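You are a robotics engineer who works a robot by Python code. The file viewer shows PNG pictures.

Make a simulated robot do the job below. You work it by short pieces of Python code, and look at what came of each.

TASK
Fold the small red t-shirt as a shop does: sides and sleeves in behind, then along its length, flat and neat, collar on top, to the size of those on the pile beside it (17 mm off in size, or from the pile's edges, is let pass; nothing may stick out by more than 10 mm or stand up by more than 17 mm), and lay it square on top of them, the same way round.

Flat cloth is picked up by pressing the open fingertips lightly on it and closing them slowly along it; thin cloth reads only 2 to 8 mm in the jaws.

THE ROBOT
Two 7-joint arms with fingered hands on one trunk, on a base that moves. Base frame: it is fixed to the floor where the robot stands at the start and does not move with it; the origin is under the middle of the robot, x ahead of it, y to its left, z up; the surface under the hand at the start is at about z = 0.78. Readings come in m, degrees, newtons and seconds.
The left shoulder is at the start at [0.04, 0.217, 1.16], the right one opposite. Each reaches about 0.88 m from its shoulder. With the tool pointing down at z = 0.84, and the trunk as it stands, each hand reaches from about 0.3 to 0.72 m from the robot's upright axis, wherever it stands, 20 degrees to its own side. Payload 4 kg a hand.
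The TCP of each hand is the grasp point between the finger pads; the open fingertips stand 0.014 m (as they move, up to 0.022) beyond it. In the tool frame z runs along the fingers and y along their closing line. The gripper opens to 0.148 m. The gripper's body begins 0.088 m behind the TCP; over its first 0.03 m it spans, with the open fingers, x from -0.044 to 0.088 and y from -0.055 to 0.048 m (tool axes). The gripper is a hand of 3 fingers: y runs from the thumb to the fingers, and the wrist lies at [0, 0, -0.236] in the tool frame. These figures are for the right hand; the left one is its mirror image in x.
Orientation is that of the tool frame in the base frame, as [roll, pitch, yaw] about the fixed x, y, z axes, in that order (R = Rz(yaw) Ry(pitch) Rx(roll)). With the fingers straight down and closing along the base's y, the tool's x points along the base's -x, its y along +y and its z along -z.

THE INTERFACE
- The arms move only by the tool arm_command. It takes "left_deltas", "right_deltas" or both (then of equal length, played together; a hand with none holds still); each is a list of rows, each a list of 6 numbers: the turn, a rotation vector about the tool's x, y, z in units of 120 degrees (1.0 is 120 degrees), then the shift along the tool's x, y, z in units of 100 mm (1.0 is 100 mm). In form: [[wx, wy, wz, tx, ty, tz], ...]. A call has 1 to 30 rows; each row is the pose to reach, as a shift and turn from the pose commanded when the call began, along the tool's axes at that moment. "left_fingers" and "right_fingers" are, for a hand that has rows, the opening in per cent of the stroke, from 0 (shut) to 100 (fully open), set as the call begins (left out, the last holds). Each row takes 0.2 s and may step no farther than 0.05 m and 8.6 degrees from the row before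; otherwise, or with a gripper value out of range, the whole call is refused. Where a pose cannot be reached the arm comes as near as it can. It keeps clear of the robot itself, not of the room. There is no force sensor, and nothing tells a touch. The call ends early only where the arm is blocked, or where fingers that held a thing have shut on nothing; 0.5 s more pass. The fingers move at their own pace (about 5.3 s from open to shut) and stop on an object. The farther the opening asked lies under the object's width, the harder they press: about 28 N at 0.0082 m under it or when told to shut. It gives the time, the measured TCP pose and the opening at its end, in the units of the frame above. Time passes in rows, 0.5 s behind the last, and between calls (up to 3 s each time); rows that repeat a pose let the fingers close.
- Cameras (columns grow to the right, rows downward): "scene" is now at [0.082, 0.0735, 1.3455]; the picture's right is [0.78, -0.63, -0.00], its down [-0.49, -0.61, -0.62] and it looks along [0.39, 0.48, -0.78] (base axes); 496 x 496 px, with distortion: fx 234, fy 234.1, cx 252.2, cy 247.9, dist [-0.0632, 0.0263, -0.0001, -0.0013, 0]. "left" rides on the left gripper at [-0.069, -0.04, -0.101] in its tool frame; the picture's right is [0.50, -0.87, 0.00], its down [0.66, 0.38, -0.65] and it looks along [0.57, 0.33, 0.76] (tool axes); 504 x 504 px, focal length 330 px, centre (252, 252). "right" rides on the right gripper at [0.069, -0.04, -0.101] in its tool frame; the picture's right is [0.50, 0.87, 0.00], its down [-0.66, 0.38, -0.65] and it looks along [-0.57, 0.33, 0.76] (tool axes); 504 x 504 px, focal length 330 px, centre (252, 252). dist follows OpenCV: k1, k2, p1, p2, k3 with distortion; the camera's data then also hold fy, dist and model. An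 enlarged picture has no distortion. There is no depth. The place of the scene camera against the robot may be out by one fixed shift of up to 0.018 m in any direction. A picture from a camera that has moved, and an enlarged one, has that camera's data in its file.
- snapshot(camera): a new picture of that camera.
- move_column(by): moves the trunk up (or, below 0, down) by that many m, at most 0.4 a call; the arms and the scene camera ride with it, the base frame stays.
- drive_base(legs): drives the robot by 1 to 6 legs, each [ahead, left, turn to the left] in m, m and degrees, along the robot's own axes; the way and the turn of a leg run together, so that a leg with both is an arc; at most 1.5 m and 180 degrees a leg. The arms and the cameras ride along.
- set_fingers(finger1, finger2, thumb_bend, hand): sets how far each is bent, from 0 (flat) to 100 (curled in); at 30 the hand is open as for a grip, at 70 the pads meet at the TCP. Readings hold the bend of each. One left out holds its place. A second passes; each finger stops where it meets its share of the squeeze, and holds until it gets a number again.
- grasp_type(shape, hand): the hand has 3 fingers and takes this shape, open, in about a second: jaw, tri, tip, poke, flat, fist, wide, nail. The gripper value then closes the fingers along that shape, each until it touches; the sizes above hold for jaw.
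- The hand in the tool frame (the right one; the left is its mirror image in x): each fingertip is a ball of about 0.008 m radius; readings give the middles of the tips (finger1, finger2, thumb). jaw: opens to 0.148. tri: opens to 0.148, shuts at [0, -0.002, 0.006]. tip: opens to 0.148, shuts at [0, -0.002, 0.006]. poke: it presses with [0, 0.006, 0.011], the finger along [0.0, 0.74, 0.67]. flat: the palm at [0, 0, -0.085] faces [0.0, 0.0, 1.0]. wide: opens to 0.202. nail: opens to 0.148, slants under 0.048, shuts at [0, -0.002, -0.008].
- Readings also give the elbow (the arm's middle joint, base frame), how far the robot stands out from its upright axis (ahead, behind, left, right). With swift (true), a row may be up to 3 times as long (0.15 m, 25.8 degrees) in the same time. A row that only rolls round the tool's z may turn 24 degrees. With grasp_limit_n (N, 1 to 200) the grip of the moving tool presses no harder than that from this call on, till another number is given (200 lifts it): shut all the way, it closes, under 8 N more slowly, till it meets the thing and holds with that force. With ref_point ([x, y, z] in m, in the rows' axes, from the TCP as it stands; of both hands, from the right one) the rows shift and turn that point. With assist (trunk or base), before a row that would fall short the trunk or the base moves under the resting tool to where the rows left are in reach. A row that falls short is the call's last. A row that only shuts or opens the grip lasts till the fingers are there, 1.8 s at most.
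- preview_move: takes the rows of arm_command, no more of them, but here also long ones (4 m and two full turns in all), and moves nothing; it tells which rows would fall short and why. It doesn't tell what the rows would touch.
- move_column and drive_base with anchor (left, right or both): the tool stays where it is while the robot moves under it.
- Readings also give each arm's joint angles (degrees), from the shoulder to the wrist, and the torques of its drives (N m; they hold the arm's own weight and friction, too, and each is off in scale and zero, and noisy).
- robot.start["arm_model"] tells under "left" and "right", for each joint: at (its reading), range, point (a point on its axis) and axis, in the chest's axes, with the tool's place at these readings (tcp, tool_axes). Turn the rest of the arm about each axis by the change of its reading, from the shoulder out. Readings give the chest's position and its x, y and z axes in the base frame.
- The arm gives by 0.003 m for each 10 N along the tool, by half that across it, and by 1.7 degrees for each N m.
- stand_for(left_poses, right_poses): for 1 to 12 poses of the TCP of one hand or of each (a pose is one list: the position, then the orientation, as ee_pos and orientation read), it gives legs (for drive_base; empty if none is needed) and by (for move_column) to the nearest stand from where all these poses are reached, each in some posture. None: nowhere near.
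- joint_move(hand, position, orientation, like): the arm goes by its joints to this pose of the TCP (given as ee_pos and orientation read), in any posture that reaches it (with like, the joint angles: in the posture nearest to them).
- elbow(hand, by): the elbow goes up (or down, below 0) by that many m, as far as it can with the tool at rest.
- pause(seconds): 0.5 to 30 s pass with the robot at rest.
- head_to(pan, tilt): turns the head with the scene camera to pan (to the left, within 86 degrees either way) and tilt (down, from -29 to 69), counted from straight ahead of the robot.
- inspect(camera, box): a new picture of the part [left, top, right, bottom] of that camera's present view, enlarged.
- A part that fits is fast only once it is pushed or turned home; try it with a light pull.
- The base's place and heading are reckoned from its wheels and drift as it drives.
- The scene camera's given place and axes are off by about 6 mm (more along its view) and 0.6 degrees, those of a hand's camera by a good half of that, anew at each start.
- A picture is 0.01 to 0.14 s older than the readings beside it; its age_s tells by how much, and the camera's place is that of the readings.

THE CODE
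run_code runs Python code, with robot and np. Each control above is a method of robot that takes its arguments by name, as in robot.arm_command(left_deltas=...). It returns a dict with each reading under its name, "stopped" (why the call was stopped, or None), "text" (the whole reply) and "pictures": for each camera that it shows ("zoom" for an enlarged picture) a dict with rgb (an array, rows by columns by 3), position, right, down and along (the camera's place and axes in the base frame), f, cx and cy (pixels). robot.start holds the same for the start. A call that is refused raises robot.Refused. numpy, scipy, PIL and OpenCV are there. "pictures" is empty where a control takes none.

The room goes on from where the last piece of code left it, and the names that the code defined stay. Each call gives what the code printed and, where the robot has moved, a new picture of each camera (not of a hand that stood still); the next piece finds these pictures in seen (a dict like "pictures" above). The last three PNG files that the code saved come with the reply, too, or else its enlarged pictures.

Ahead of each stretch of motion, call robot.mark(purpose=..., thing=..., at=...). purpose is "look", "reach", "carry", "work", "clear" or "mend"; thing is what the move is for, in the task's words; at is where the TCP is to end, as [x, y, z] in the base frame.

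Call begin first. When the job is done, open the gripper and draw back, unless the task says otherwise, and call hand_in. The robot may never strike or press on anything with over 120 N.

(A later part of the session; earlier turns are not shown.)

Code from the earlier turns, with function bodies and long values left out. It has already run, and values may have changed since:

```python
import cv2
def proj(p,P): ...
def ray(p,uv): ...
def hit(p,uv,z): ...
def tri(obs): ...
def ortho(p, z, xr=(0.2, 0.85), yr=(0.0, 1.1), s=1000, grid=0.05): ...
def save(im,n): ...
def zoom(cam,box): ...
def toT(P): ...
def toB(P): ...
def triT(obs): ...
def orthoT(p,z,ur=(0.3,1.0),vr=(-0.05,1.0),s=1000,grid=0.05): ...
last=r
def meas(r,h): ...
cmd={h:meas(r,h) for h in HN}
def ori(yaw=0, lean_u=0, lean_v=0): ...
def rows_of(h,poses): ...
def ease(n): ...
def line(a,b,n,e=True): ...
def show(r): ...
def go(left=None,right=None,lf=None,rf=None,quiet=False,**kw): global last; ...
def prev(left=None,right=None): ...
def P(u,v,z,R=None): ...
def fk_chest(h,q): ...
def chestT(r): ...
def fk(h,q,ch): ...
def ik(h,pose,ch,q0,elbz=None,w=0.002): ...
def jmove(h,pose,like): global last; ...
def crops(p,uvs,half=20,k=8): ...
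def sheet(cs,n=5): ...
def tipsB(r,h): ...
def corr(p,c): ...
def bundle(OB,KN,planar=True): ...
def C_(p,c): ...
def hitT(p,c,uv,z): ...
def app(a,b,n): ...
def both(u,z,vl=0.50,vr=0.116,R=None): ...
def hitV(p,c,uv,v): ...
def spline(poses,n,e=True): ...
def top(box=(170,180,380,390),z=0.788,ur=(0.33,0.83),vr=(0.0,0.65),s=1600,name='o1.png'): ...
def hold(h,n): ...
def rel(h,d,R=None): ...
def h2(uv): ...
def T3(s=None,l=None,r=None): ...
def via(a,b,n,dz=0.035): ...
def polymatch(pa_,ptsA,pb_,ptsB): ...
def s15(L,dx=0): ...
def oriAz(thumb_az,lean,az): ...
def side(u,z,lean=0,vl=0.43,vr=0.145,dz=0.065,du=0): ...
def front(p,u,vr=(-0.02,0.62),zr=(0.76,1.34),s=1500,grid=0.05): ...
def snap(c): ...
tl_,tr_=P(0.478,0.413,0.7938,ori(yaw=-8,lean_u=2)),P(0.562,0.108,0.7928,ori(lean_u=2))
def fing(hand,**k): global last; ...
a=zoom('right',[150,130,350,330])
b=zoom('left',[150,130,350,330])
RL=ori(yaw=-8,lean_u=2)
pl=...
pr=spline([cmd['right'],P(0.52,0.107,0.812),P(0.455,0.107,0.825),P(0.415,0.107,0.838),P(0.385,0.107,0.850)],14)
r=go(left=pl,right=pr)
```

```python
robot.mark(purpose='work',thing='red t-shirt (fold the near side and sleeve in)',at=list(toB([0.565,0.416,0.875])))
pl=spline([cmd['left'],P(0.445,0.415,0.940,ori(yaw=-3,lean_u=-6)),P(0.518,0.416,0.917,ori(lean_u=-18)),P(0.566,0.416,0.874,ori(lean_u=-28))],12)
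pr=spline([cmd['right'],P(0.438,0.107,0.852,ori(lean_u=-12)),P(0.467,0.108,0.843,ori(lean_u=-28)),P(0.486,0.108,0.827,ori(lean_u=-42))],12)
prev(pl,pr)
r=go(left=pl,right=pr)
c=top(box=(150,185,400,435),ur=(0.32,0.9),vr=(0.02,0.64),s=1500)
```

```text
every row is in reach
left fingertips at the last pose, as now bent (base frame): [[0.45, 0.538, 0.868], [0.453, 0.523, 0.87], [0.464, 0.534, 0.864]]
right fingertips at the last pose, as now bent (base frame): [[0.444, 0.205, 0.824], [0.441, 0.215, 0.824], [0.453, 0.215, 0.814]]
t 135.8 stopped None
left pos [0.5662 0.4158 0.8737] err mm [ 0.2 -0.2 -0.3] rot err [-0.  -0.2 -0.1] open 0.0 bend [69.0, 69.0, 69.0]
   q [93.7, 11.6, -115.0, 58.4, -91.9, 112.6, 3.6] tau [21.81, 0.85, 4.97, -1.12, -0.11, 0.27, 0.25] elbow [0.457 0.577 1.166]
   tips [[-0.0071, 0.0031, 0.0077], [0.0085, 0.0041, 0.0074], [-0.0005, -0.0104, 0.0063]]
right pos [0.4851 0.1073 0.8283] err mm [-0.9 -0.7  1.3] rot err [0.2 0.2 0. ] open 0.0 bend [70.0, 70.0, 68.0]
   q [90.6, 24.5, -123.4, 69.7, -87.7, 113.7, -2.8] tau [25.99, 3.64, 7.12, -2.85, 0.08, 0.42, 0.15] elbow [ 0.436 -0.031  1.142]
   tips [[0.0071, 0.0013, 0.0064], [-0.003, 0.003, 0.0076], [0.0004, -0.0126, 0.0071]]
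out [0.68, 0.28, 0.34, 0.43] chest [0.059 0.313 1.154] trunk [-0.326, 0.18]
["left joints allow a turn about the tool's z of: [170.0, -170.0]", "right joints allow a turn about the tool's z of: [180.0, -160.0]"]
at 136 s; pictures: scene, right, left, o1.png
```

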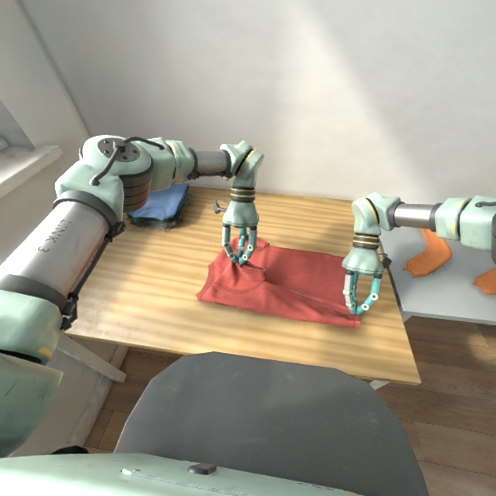

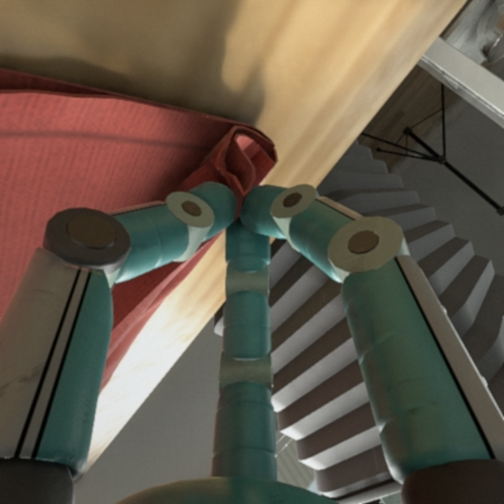

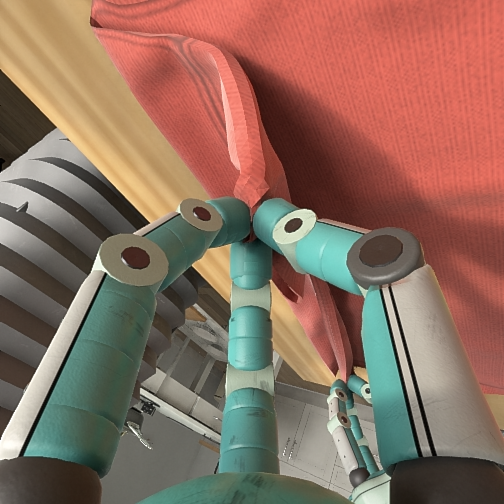

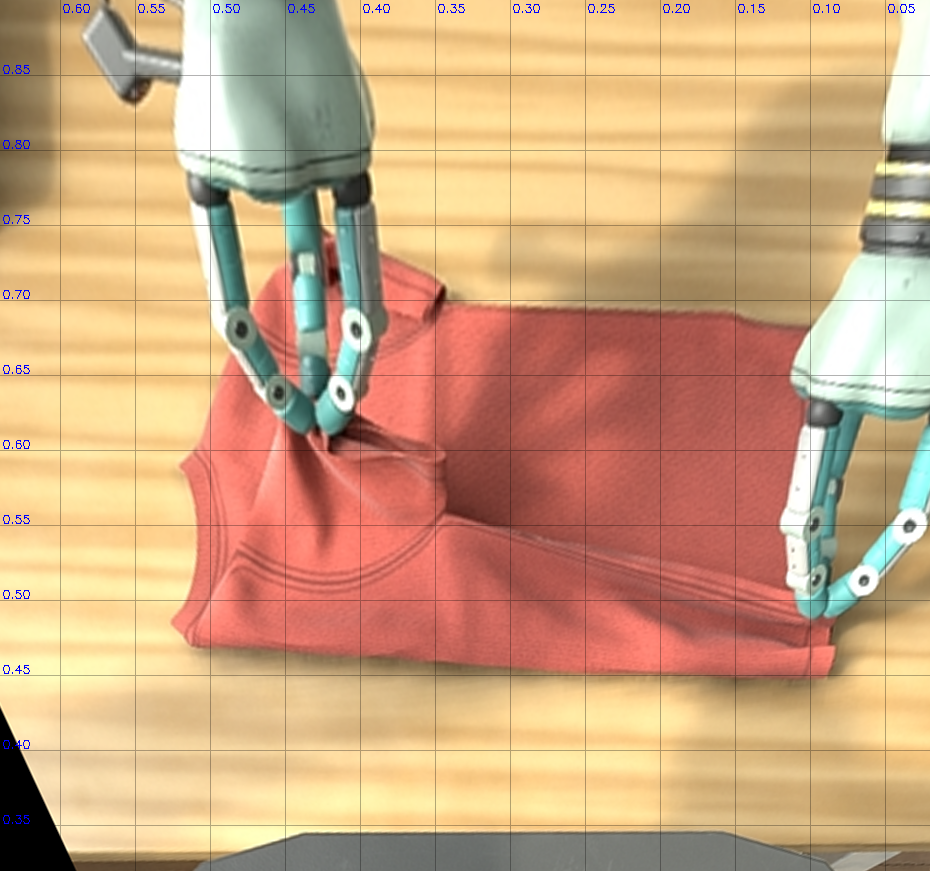

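```python
robot.mark(purpose='mend',thing='red t-shirt (near fold, 18 mm farther out)',at=list(toB([0.53,0.416,0.865])))
pl=spline([cmd['left'],P(0.50,0.416,0.912,ori(lean_u=-18)),P(0.425,0.416,0.912,ori(lean_u=-8))],7)
pr=spline([cmd['right'],P(0.455,0.108,0.836,ori(lean_u=-30)),P(0.418,0.108,0.830,ori(lean_u=-16))],7)
pl+=spline([pl[-1],P(0.48,0.416,0.902,ori(lean_u=-18)),P(0.532,0.416,0.862,ori(lean_u=-32))],8)
pr+=spline([pr[-1],P(0.446,0.108,0.829,ori(lean_u=-30)),P(0.464,0.108,0.818,ori(lean_u=-44))],8)
prev(pl,pr)
r=go(left=pl,right=pr)
c=top(box=(150,185,400,435),ur=(0.32,0.9),vr=(0.02,0.64),s=1500)
```

```text
every row is in reach
left fingertips at the last pose, as now bent (base frame): [[0.417, 0.53, 0.857], [0.42, 0.516, 0.858], [0.43, 0.526, 0.852]]
right fingertips at the last pose, as now bent (base frame): [[0.422, 0.201, 0.816], [0.419, 0.21, 0.816], [0.431, 0.21, 0.805]]
t 139.5 stopped None
left pos [0.5319 0.4158 0.862 ] err mm [-0.1 -0.2  0. ] rot err [-0.  -0.3 -0.1] open 0.0 bend [69.0, 69.0, 69.0]
   q [92.5, 14.1, -114.7, 65.4, -90.4, 111.3, 8.1] tau [20.86, 0.8, 4.71, -1.2, 0.1, 0.48, 0.13] elbow [0.454 0.593 1.158]
   tips [[-0.0071, 0.0031, 0.0077], [0.0085, 0.0041, 0.0074], [-0.0005, -0.0104, 0.0063]]
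right pos [0.4627 0.1075 0.8194] err mm [-1.3 -0.5  1.4] rot err [ 0.1 -0.1 -0. ] open 0.0 bend [70.0, 70.0, 68.0]
   q [90.1, 25.8, -124.3, 74.0, -86.0, 110.9, 0.5] tau [24.79, 3.51, 6.87, -2.85, 0.17, 0.58, 0.08] elbow [ 0.432 -0.039  1.139]
   tips [[0.0071, 0.0013, 0.0064], [-0.003, 0.003, 0.0076], [0.0004, -0.0126, 0.0071]]
out [0.66, 0.28, 0.36, 0.44] chest [0.059 0.313 1.154] trunk [-0.326, 0.18]
["left joints allow a turn about the tool's z of: [170.0, -160.0]", "right joints allow a turn about the tool's z of: [170.0, -170.0]"]
at 140 s; pictures: scene, right, left, o1.png
```

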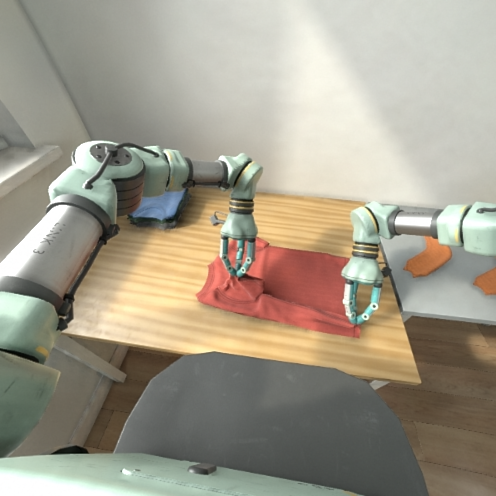

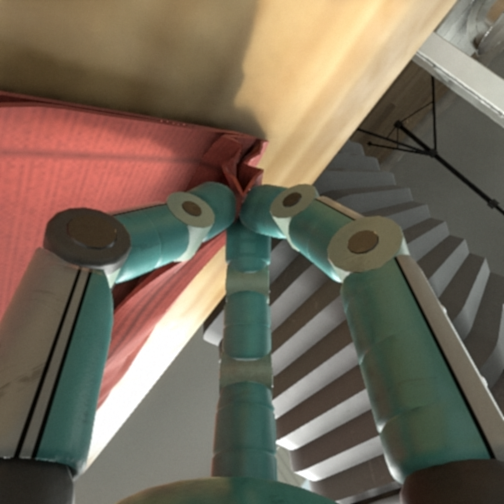

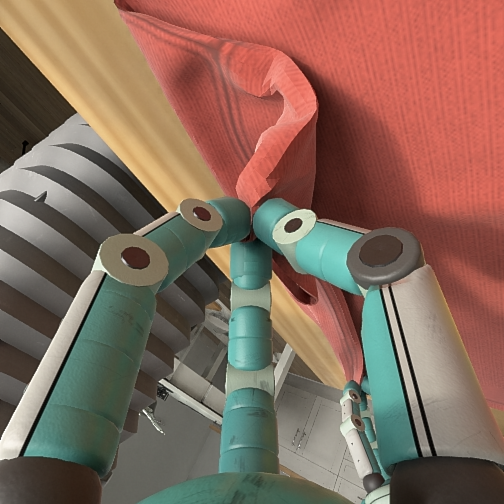

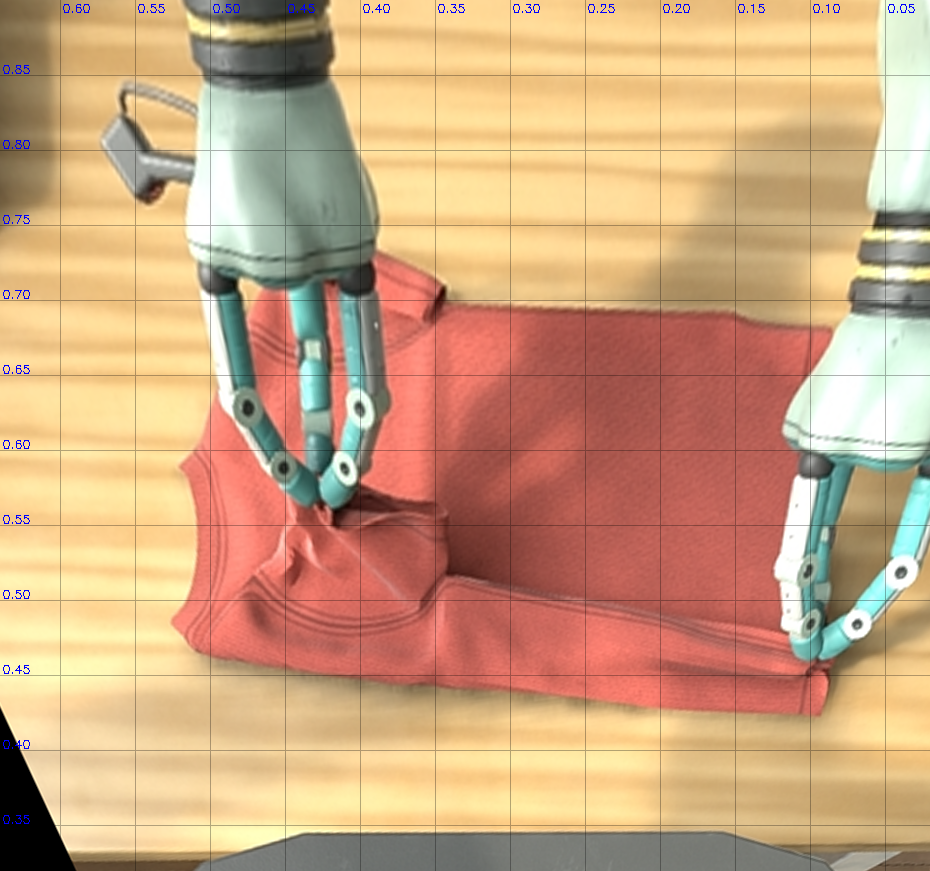

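```python
robot.mark(purpose='work',thing='red t-shirt (lay the near side and sleeve down)',at=list(toB([0.574,0.417,0.811])))
pl=spline([cmd['left'],P(0.560,0.417,0.838,ori(lean_u=-33)),P(0.574,0.417,0.811,ori(lean_u=-33))],6)
pr=spline([cmd['right'],P(0.478,0.107,0.816,ori(lean_u=-46)),P(0.488,0.106,0.809,ori(lean_u=-48))],6)
prev(pl,pr)
r=go(left=pl,right=pr)
c=top(box=(170,210,380,420),ur=(0.38,0.78),vr=(0.04,0.58),s=2000)
```

```text
every row is in reach
left fingertips at the last pose, as now bent (base frame): [[0.457, 0.541, 0.806], [0.46, 0.526, 0.807], [0.47, 0.536, 0.801]]
right fingertips at the last pose, as now bent (base frame): [[0.446, 0.204, 0.807], [0.442, 0.213, 0.807], [0.454, 0.213, 0.796]]
t 142.5 stopped None
left pos [0.5745 0.417  0.8109] err mm [ 0.5  0.  -0.1] rot err [-0.1 -0.3 -0.1] open 0.0 bend [69.0, 69.0, 69.0]
   q [85.0, 3.2, -121.0, 36.6, -91.2, 118.6, -12.3] tau [22.9, 1.18, 3.23, -1.41, -0.03, 0.31, 0.2] elbow [0.456 0.525 1.108]
   tips [[-0.0071, 0.0031, 0.0077], [0.0085, 0.0041, 0.0074], [-0.0005, -0.0104, 0.0063]]
right pos [0.4877 0.1055 0.8101] err mm [-0.3 -0.5  1.1] rot err [-0.  -0.1 -0.1] open 0.0 bend [70.0, 70.0, 68.0]
   q [86.2, 19.8, -125.6, 57.9, -89.2, 122.3, -13.9] tau [27.65, 4.62, 6.28, -2.89, 0.09, 0.47, 0.14] elbow [ 0.443 -0.004  1.115]
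   tips [[0.0071, 0.0013, 0.0064], [-0.003, 0.003, 0.0076], [0.0004, -0.0126, 0.0071]]
out [0.71, 0.28, 0.29, 0.4] chest [0.059 0.313 1.155] trunk [-0.326, 0.18]
["left joints allow a turn about the tool's z of: [150.0, -180.0]", "right joints allow a turn about the tool's z of: [190.0, -150.0]"]
at 143 s; pictures: scene, right, left, o1.png
```

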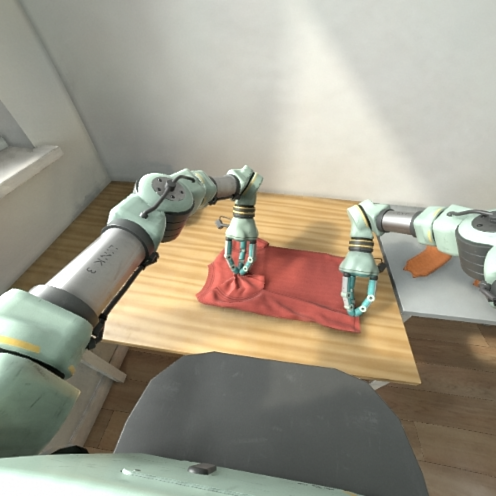

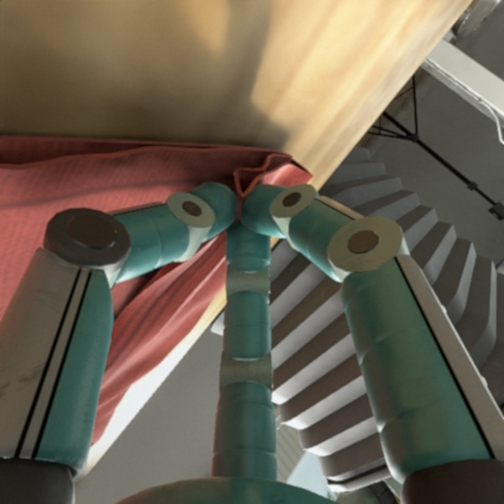

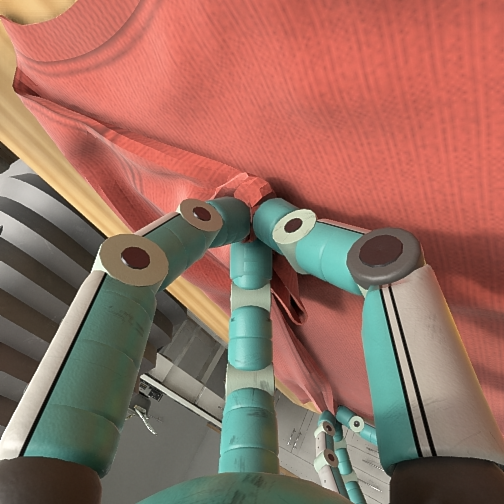

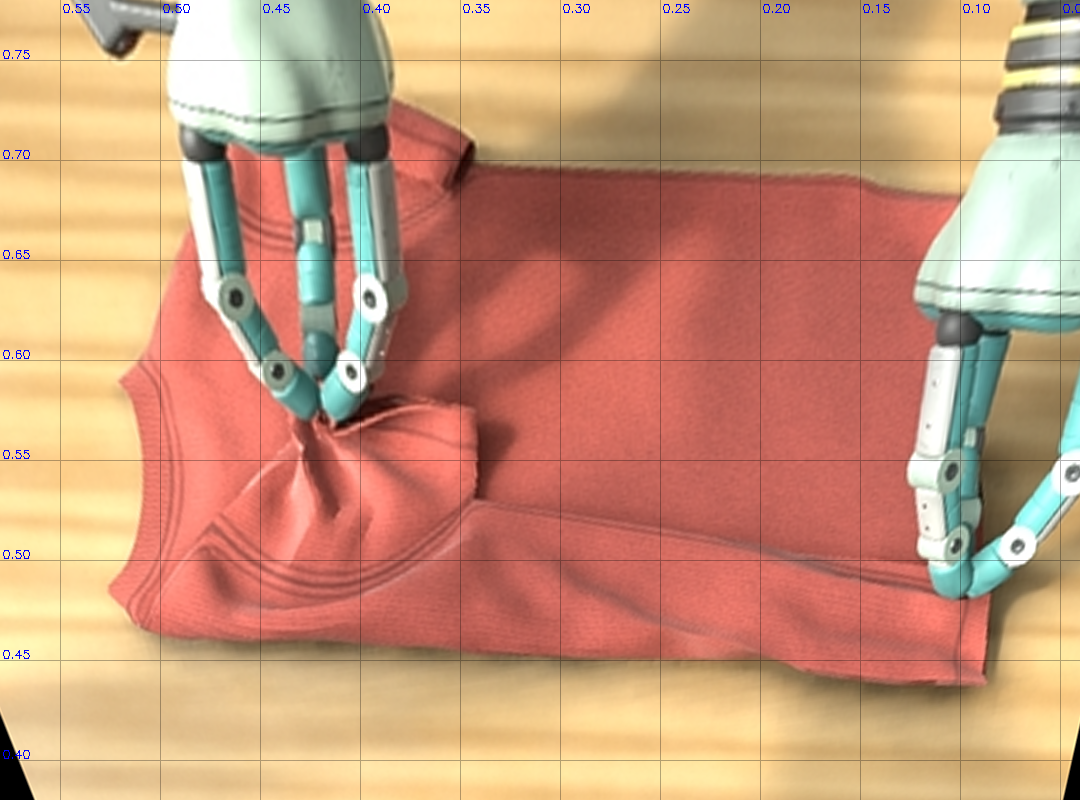

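```python
a=zoom('right',[170,100,350,280]);b=zoom('left',[0,40,300,340]);d=zoom('scene',[190,245,285,340]);e=zoom('scene',[280,260,375,355])
save(np.vstack([np.hstack([b['rgb'][:496,:496],a['rgb'][:496,:496]]),np.hstack([d['rgb'],e['rgb']])]),'o1.png')
```

```text
at 146 s; pictures: o1.png
```

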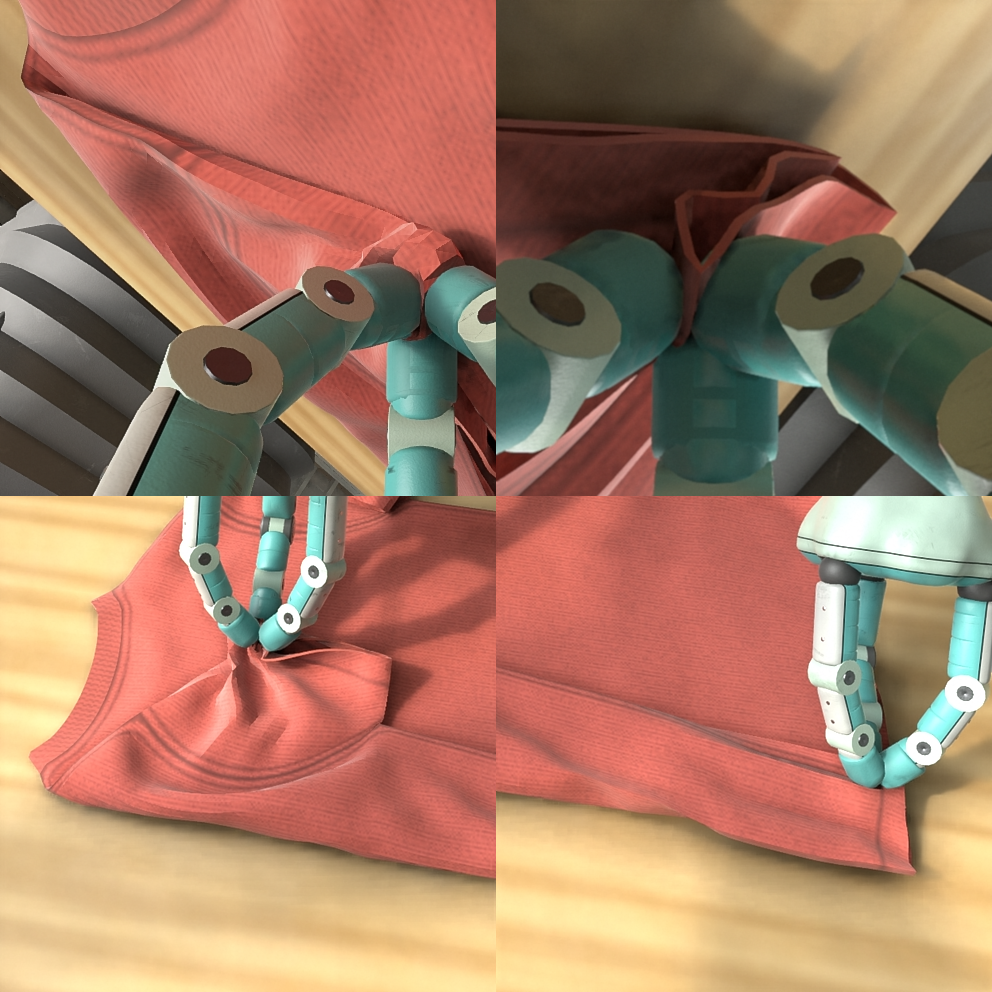

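```python
robot.mark(purpose='clear',thing='red t-shirt',at=list(toB([0.58,0.40,0.92])))
pl=line(cmd['left'],rel('left',(0.004,0,0.008)),6,e=False); pr=line(cmd['right'],rel('right',(0.006,0,0.012)),6,e=False)
pl+=spline([pl[-1],P(0.595,0.417,0.855,ori(lean_u=-24)),P(0.62,0.45,0.93,ori(lean_u=0))],8)
pr+=spline([pr[-1],P(0.52,0.106,0.85,ori(lean_u=-36)),P(0.58,0.09,0.91,ori(lean_u=0))],8)
r=go(left=pl,right=pr,lf=25,rf=25)
c=top(box=(170,200,380,410),ur=(0.38,0.78),vr=(0.04,0.58),s=2000)
```

```text
t 150.5 stopped None
left pos [0.6196 0.4501 0.9307] err mm [-0.4  0.1  0.7] rot err [ 0.2 -0.  -0.2] open 0.0379 bend [60.0, 60.0, 60.0]
   q [103.6, 24.0, -111.2, 82.3, -102.7, 91.5, 26.9] tau [19.76, 0.0, 5.76, -1.44, -0.28, -0.02, 0.1] elbow [0.431 0.654 1.226]
   tips [[-0.0232, 0.0127, 0.0053], [0.0233, 0.0134, 0.0057], [-0.0001, -0.0257, 0.0059]]
right pos [0.5787 0.0891 0.9114] err mm [-1.3 -0.9  1.4] rot err [0.2 0.1 0.1] open 0.0358 bend [60.0, 60.0, 61.0]
   q [103.6, 39.0, -112.4, 95.8, -107.1, 89.7, 27.0] tau [23.36, 2.35, 9.27, -3.18, -0.33, 0.04, 0.1] elbow [ 0.389 -0.11   1.215]
   tips [[0.0229, 0.0143, 0.0062], [-0.023, 0.0133, 0.0064], [0.0001, -0.0267, 0.0059]]
out [0.64, 0.28, 0.42, 0.5] chest [0.059 0.313 1.155] trunk [-0.326, 0.18]
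["left joints allow a turn about the tool's z of: [190.0, -150.0]", "right joints allow a turn about the tool's z of: [150.0, -200.0]"]
at 151 s; pictures: scene, right, left, o1.png
```

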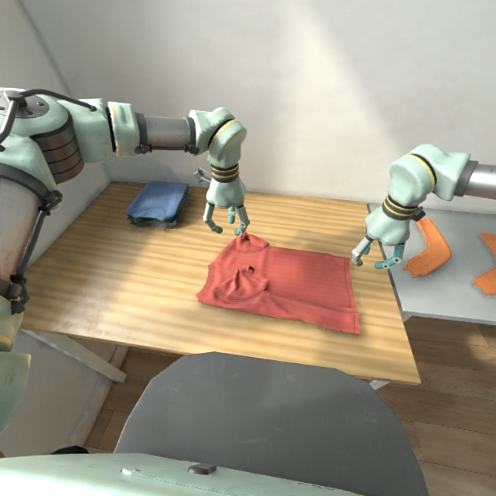

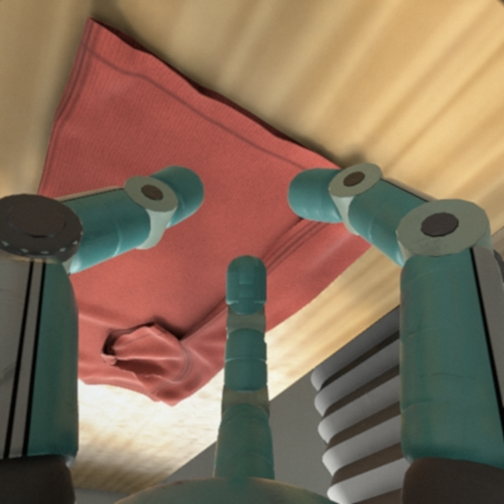

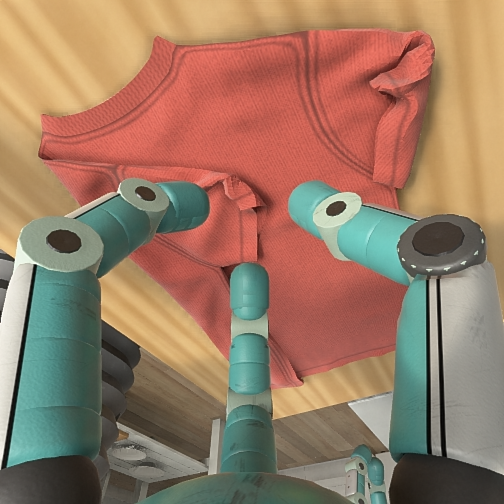

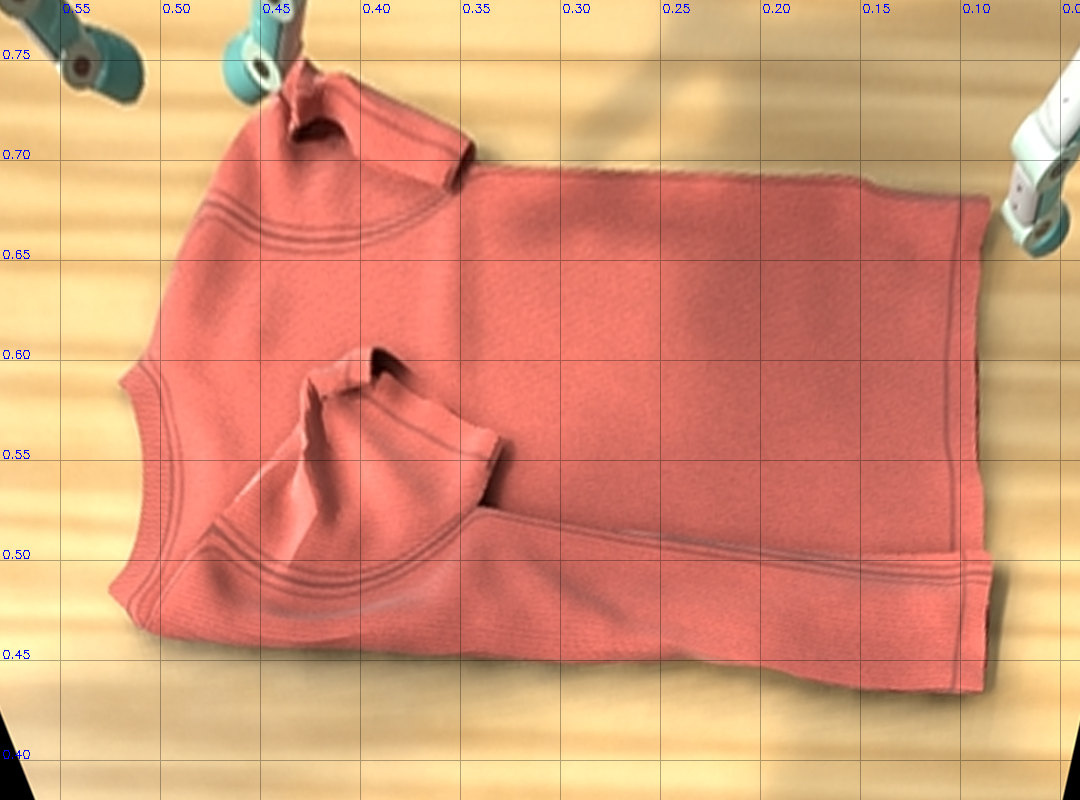

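```python
sc=C_(zoom('scene',[190,225,300,335]),'scene');Lc=C_(zoom('left',[20,0,460,440]),'left');Rc=C_(zoom('right',[60,270,240,450]),'right')
save(cv2.resize(sc['rgb'],None,fx=2,fy=2,interpolation=cv2.INTER_CUBIC),'o1.png')
save(cv2.resize(Lc['rgb'],None,fx=2,fy=2,interpolation=cv2.INTER_CUBIC),'o2.png')
save(cv2.resize(Rc['rgb'],None,fx=2,fy=2,interpolation=cv2.INTER_CUBIC),'o3.png')
```

```text
at 151 s; pictures: o1.png, o2.png, o3.png
```

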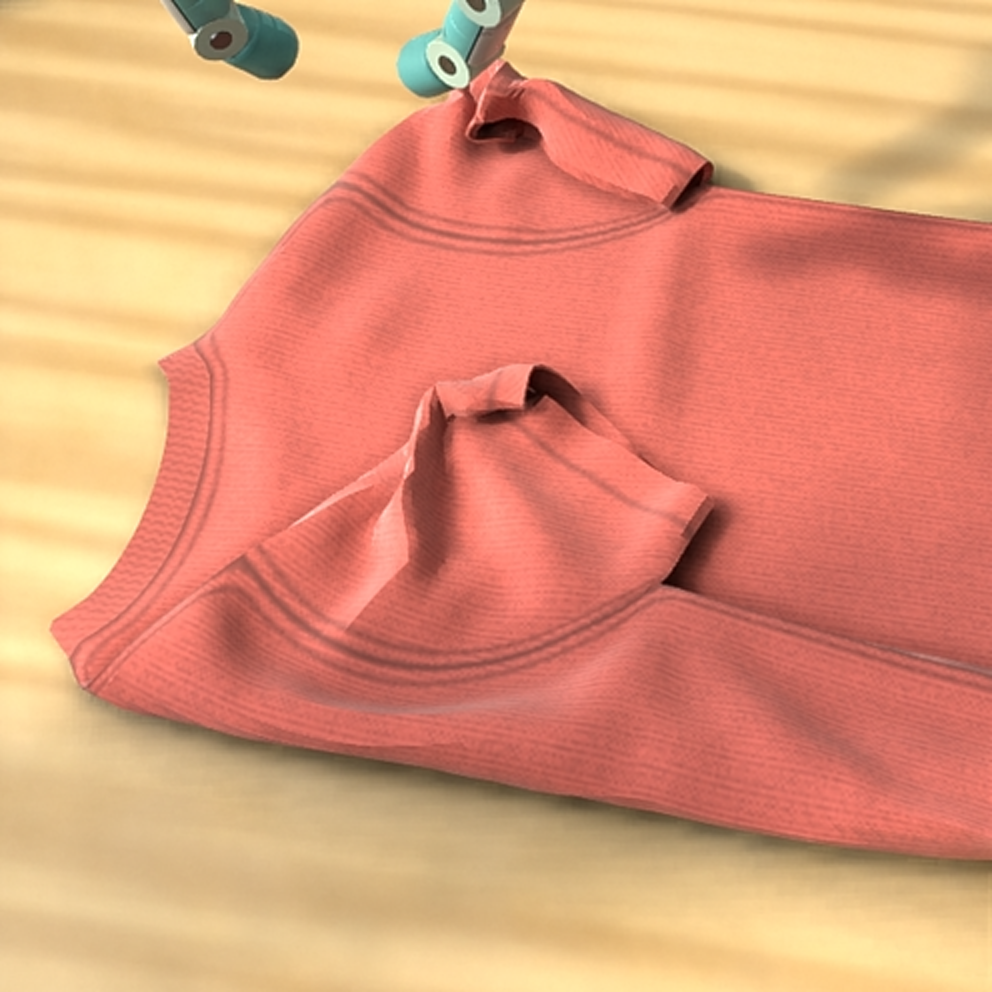

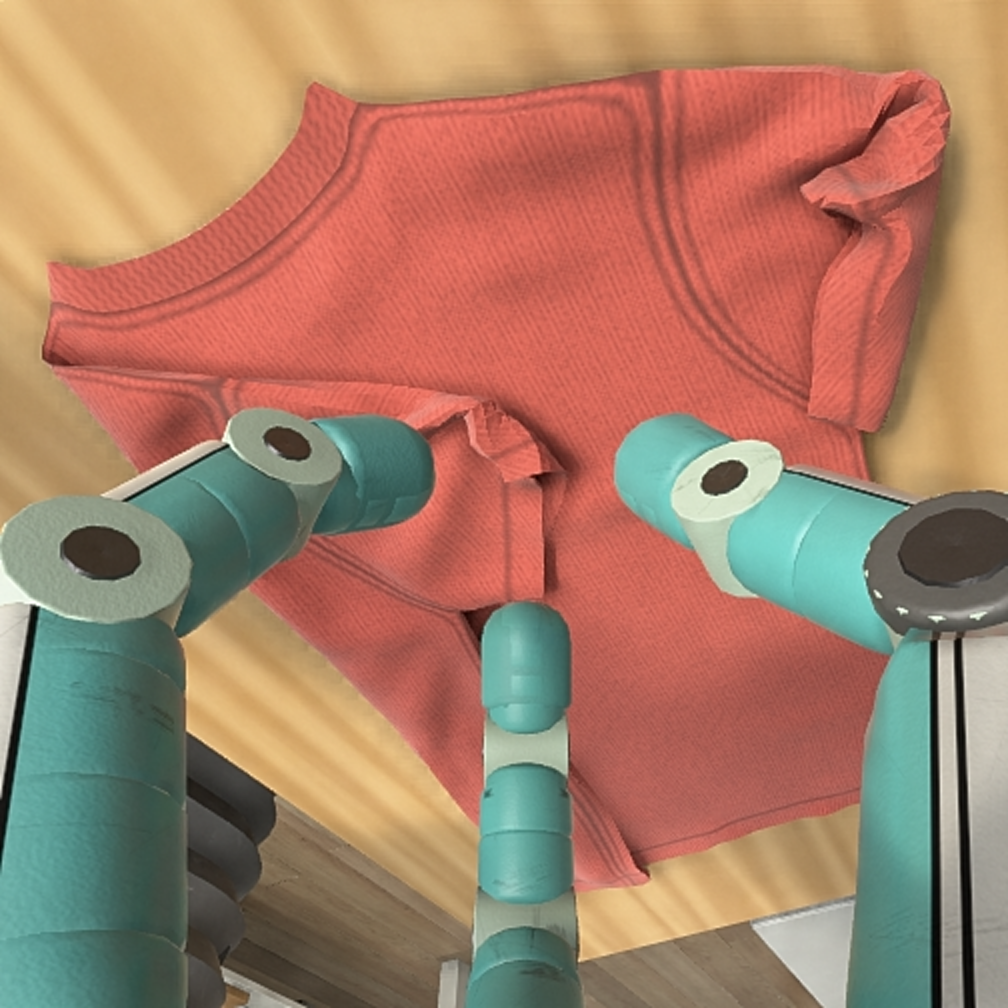

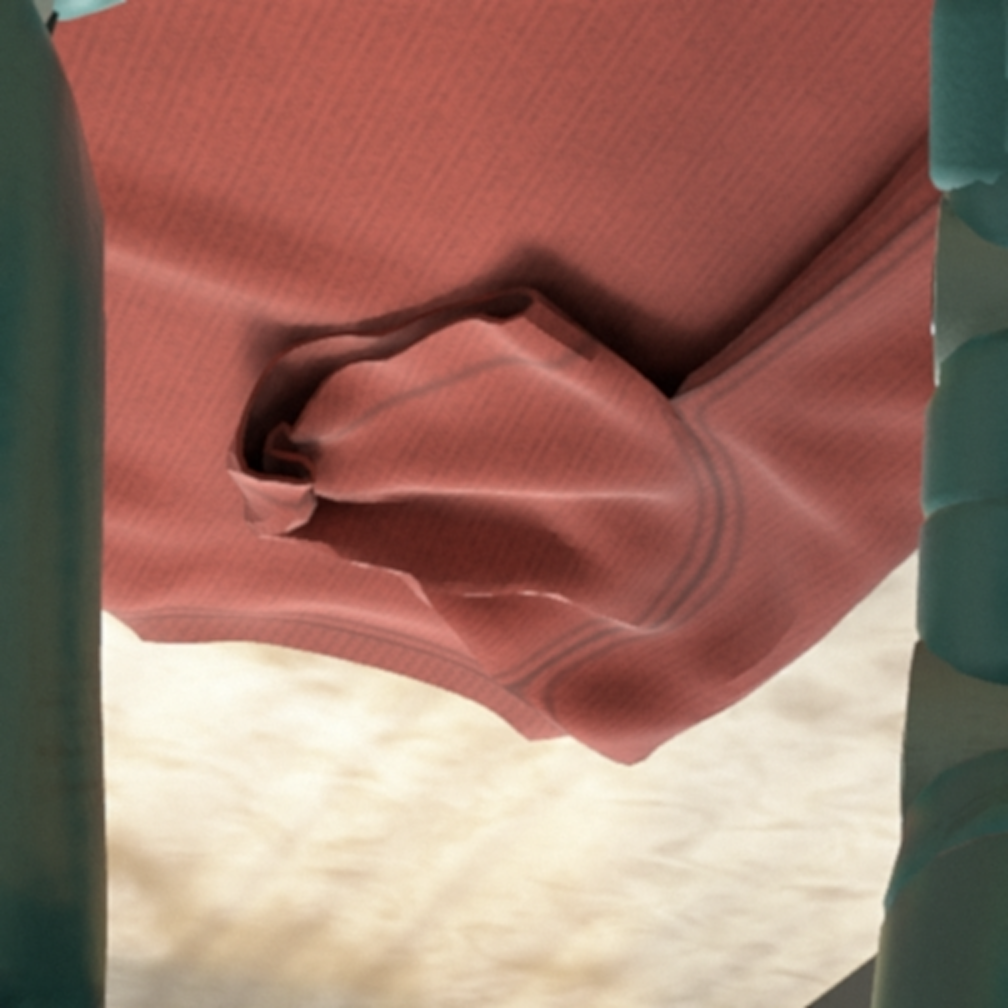

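```python
print('near pit',T3((664,583),(462,612),(680,398)))
print('armhole top',T3((247,555),(228,383),(515,692)))
print('tip curl',T3((532,366),(549,470),(232,470)))
print('tip curl2',T3((437,387),(478,402),(280,535)))
print('cuff corner',T3((712,497),None,(532,290)))
print('fold shoulder',T3((88,691),(45,358),(633,764)))
print('neck near',T3((50,628),(48,264),(530,740)))
print('neck far',T3((158,360),(314,82),(145,640)))
print('far pucker',T3((470,135),(803,190)))
print('far pucker top',T3((503,60),(940,100)))
print('far cuff corner',T3((672,208),(810,412)),T3((712,165),(878,430)))
print('far armhole top',T3((335,187),(660,72)))
```

```text
near pit (array([0.5212, 0.3393, 0.7959]), array([0.0015, 0.0013, 0.0021]))
armhole top (array([0.5111, 0.4686, 0.7988]), array([0.0008, 0.0033, 0.0035]))
tip curl (array([0.5924, 0.3908, 0.8069]), array([0.0015, 0.0017, 0.0004]))
tip curl2 (array([0.5807, 0.4216, 0.8014]), array([0.0015, 0.0035, 0.0044]))
cuff corner (array([0.5571, 0.3277, 0.7914]), array([0.0019, 0.0019]))
fold shoulder (array([0.4636, 0.5058, 0.7926]), array([0.0012, 0.0013, 0.0009]))
neck near (array([0.4866, 0.5258, 0.7847]), array([0.0013, 0.0013, 0.0009]))
neck far (array([0.5911, 0.5205, 0.7852]), array([0.0012, 0.0017, 0.0016]))
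far pucker (array([0.6984, 0.431 , 0.8006]), array([0.0004, 0.0004]))
far pucker top (array([0.7404, 0.4288, 0.7953]), array([0.0036, 0.0036]))
far cuff corner (array([0.6809, 0.3549, 0.7914]), array([0.0004, 0.0004])) (array([0.6983, 0.3418, 0.7987]), array([0.0004, 0.0004]))
far armhole top (array([0.675 , 0.4761, 0.7909]), array([0.0015, 0.0015]))
at 151 s; pictures: none, as the robot has not moved
```

```python
robot.mark(purpose='work',thing='red t-shirt (stroke the near fold flat)',at=list(toB([0.492,0.418,0.80])))
tl_,tr_=P(0.511,0.418,0.802,ori(yaw=-3)),P(0.499,0.238,0.8005,ori(yaw=-3))
pl=via(cmd['left'],tl_,11);pr=via(cmd['right'],tr_,11)
pl+=line(tl_,P(0.492,0.419,0.8003,ori(yaw=-3)),5);pr+=line(tr_,P(0.487,0.238,0.7988,ori(yaw=-3)),5)
prev(pl,pr)
r=go(left=pl,right=pr,lf=62,rf=62)
c=top(box=(170,200,380,410),ur=(0.38,0.78),vr=(0.04,0.58),s=2000)
```

```text
every row is in reach
left fingertips at the last pose, as now bent (base frame): [[0.368, 0.539, 0.795], [0.376, 0.494, 0.794], [0.411, 0.523, 0.794]]
right fingertips at the last pose, as now bent (base frame): [[0.41, 0.316, 0.794], [0.403, 0.361, 0.794], [0.447, 0.345, 0.794]]
t 154.9 stopped None
left pos [0.4916 0.4187 0.8004] err mm [-0.4 -0.3  0.1] rot err [ 0.1 -0.  -0.1] open 0.0914 bend [45.0, 45.0, 45.0]
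   q [91.8, 26.4, -114.9, 109.8, -119.6, 79.0, 59.1] tau [17.43, 0.36, 5.89, 0.53, -0.2, 0.06, 0.21] elbow [0.432 0.668 1.152]
   tips [[-0.0467, 0.0269, 0.0056], [0.0464, 0.0275, 0.0057], [0.0003, -0.0543, 0.0062]]
right pos [0.486  0.2375 0.8002] err mm [-1.  -0.5  1.4] rot err [-0.1  0.2  0.3] open 0.0917 bend [45.0, 45.0, 45.0]
   q [89.7, 23.0, -111.9, 108.8, -121.3, 82.2, 66.5] tau [22.5, 3.81, 8.56, -1.91, -0.24, 0.1, 0.1] elbow [ 0.44  -0.019  1.14 ]
   tips [[0.0467, 0.0263, 0.0061], [-0.0467, 0.0271, 0.0057], [0.0001, -0.0543, 0.0065]]
out [0.52, 0.28, 0.43, 0.4] chest [0.059 0.314 1.152] trunk [-0.326, 0.18]
["left joints allow a turn about the tool's z of: [240.0, -150.0]", "right joints allow a turn about the tool's z of: [140.0, -250.0]"]
at 155 s; pictures: scene, right, left, o1.png
```

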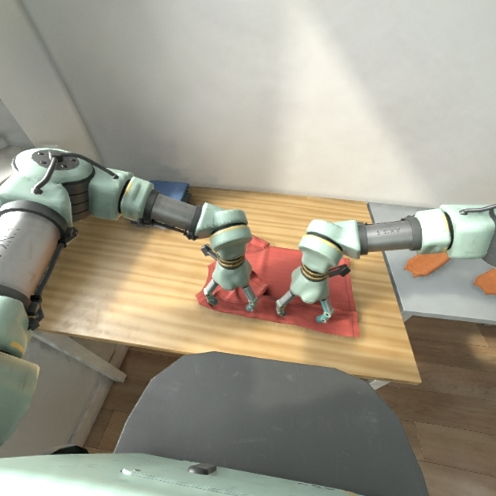

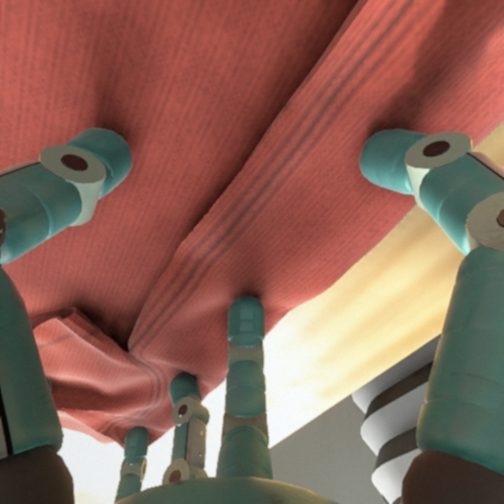

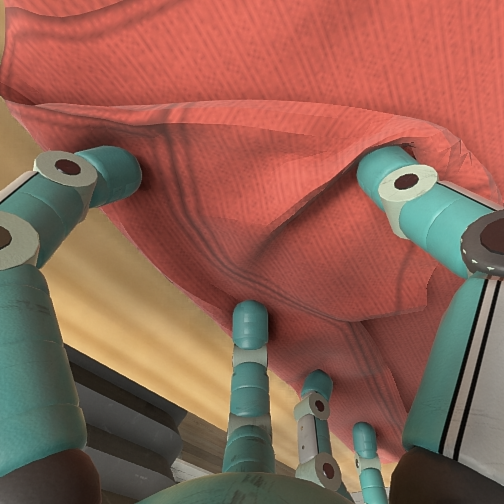

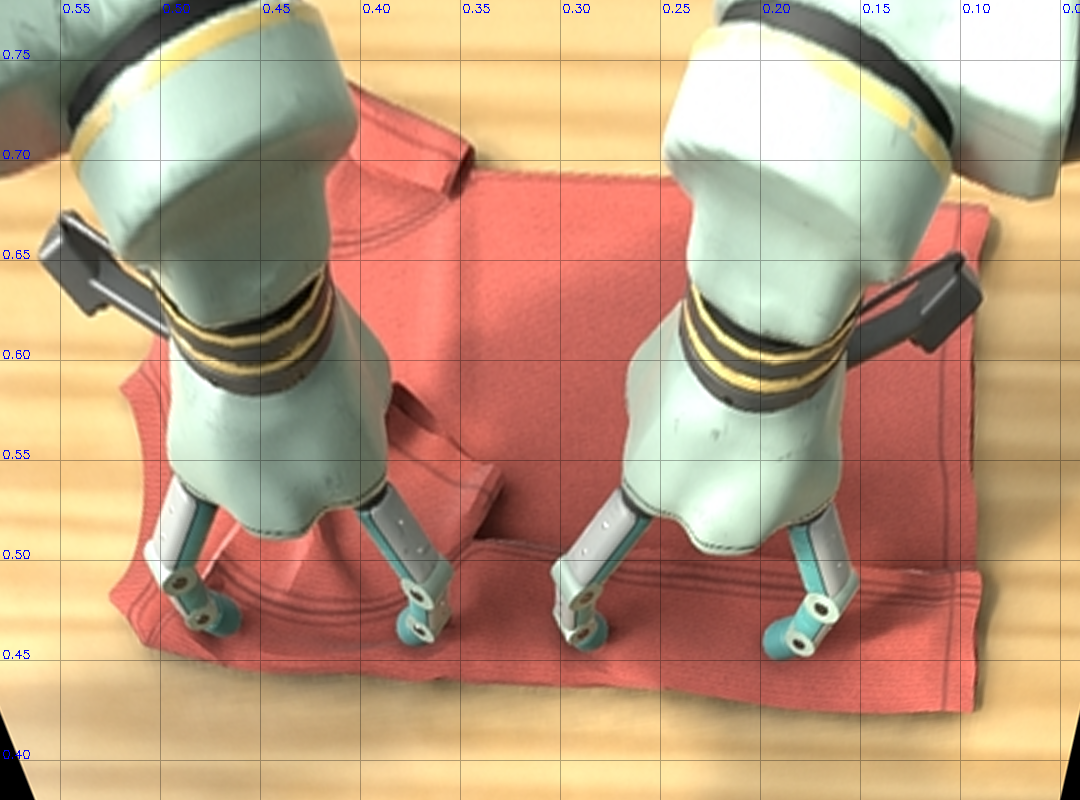

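```python
robot.mark(purpose='reach',thing='red t-shirt (far sleeve tip and hem corner)',at=list(toB([0.705,0.43,0.84])))
tl_,tr_=P(0.705,0.43,0.842),P(0.683,0.106,0.83,ori(yaw=60,lean_u=-2))
pl=spline([cmd['left'],rel('left',(0.003,0,0.03)),P(0.60,0.425,0.865),tl_],13)
pr=spline([cmd['right'],rel('right',(0.003,-0.002,0.028),ori(yaw=4)),P(0.59,0.17,0.855,ori(yaw=32)),tr_],13)
prev(pl,pr)
r=go(left=pl,right=pr,lf=29,rf=47)
c=top(box=(170,200,380,410),ur=(0.38,0.78),vr=(0.04,0.58),s=2000)
Lc=snap('left');Rc=snap('right')
save(np.hstack([orthoT(Lc,0.795,ur=(0.60,0.80),vr=(0.30,0.54),s=2500,grid=0.02),orthoT(Rc,0.785,ur=(0.56,0.76),vr=(0.02,0.26),s=2500,grid=0.02)]),'o2.png')
```

```text
every row is in reach
left fingertips at the last pose, as now bent (base frame): [[0.554, 0.616, 0.836], [0.574, 0.527, 0.836], [0.643, 0.59, 0.836]]
right fingertips at the last pose, as now bent (base frame): [[0.677, 0.216, 0.825], [0.588, 0.244, 0.827], [0.656, 0.308, 0.824]]
t 158.6 stopped None
left pos [0.7051 0.4299 0.8422] err mm [ 0.1 -0.1  0.2] rot err [ 0.   0.3 -0.1] open 0.0427 bend [58.0, 58.0, 58.0]
   q [90.6, 8.3, -112.4, 44.2, -99.5, 89.3, 7.1] tau [23.87, 1.71, 4.27, -1.22, -0.27, -0.04, 0.23] elbow [0.459 0.556 1.146]
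   tips [[-0.0254, 0.0148, 0.0061], [0.0255, 0.0148, 0.0049], [0.0003, -0.03, 0.0054]]
right pos [0.6822 0.1048 0.8312] err mm [-0.8 -1.2  1.2] rot err [-0.  -0.  -0.2] open 0.0698 bend [51.0, 51.0, 51.0]
   q [92.8, 21.0, -117.0, 56.3, -96.4, 85.1, -53.2] tau [28.89, 4.1, 7.09, -3.44, -0.28, 0.04, 0.14] elbow [ 0.443 -0.009  1.157]
   tips [[0.0369, 0.0213, 0.006], [-0.0374, 0.0212, 0.0056], [0.0, -0.0421, 0.0058]]
out [0.74, 0.28, 0.32, 0.4] chest [0.06  0.313 1.152] trunk [-0.326, 0.18]
["left joints allow a turn about the tool's z of: [170.0, -170.0]", "right joints allow a turn about the tool's z of: [230.0, -110.0]"]
Traceback (most recent call last):
  File "code77", line 10, in <module>
    save(np.hstack([orthoT(Lc,0.795,ur=(0.60,0.80),vr=(0.30,0.54),s=2500,grid=0.02),orthoT(Rc,0.785,ur=(0.56,0.76),vr=(0.02,0.26),s=2500,grid=0.02)]),'o2.png')
         ~~~~~~~~~^^^^^^^^^^^^^^^^^^^^^^^^^^^^^^^^^^^^^^^^^^^^^^^^^^^^^^^^^^^^^^^^^^^^^^^^^^^^^^^^^^^^^^^^^^^^^^^^^^^^^^^^^^^^^^^^^^^^^^^^^^^^^^^^^^^
ValueError: all the input array dimensions except for the concatenation axis must match exactly, but along dimension 0, the array at index 0 has size 501 and the array at index 1 has size 500
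at 159 s; pictures: scene, right, left, o1.png
```

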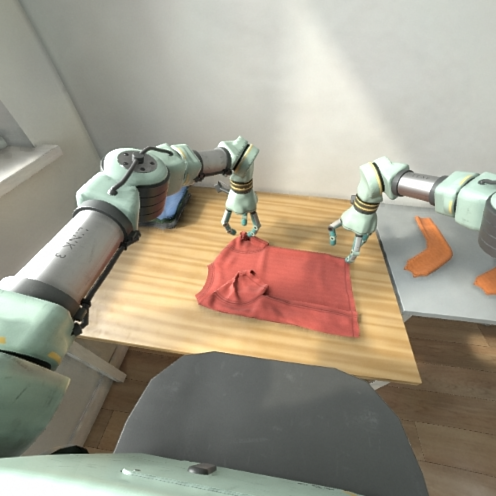

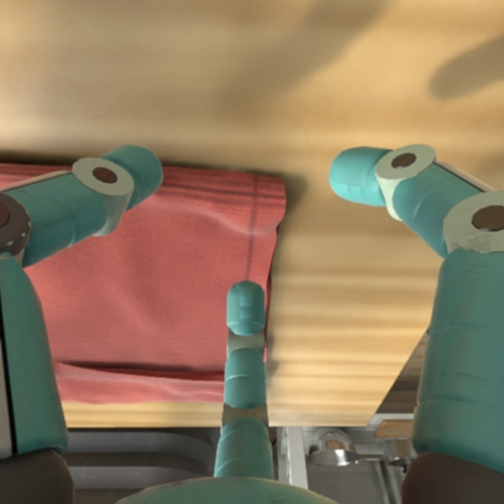

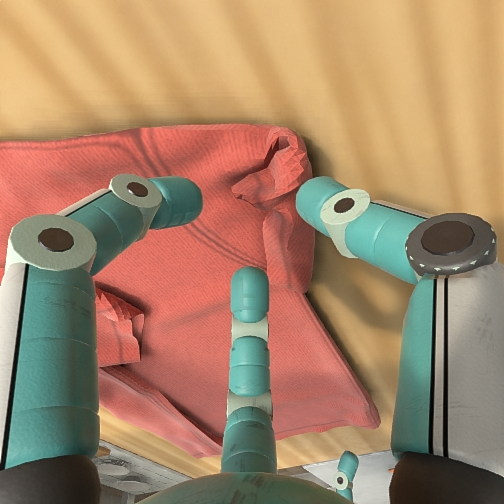

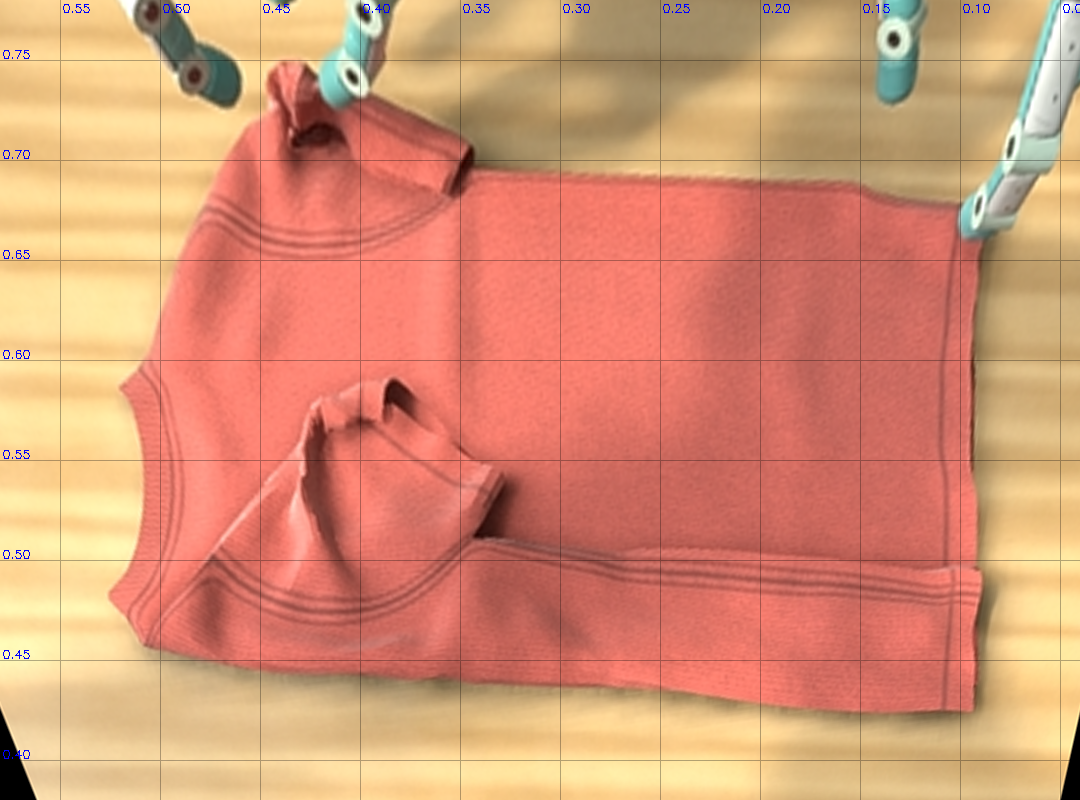

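```python
def hs(*ims):
    h=min(i.shape[0] for i in ims); return np.hstack([i[:h] for i in ims])
save(hs(orthoT(Lc,0.797,ur=(0.60,0.80),vr=(0.30,0.54),s=2500,grid=0.02),orthoT(Rc,0.787,ur=(0.56,0.76),vr=(0.02,0.26),s=2500,grid=0.02)),'o2.png')
a=zoom('left',[200,105,350,255]);b=zoom('scene',[225,218,280,273]);d=zoom('right',[170,140,330,300]);save(hs(a['rgb'],b['rgb'],d['rgb']),'o1.png')
```

```text
at 159 s; pictures: o2.png, o1.png
```

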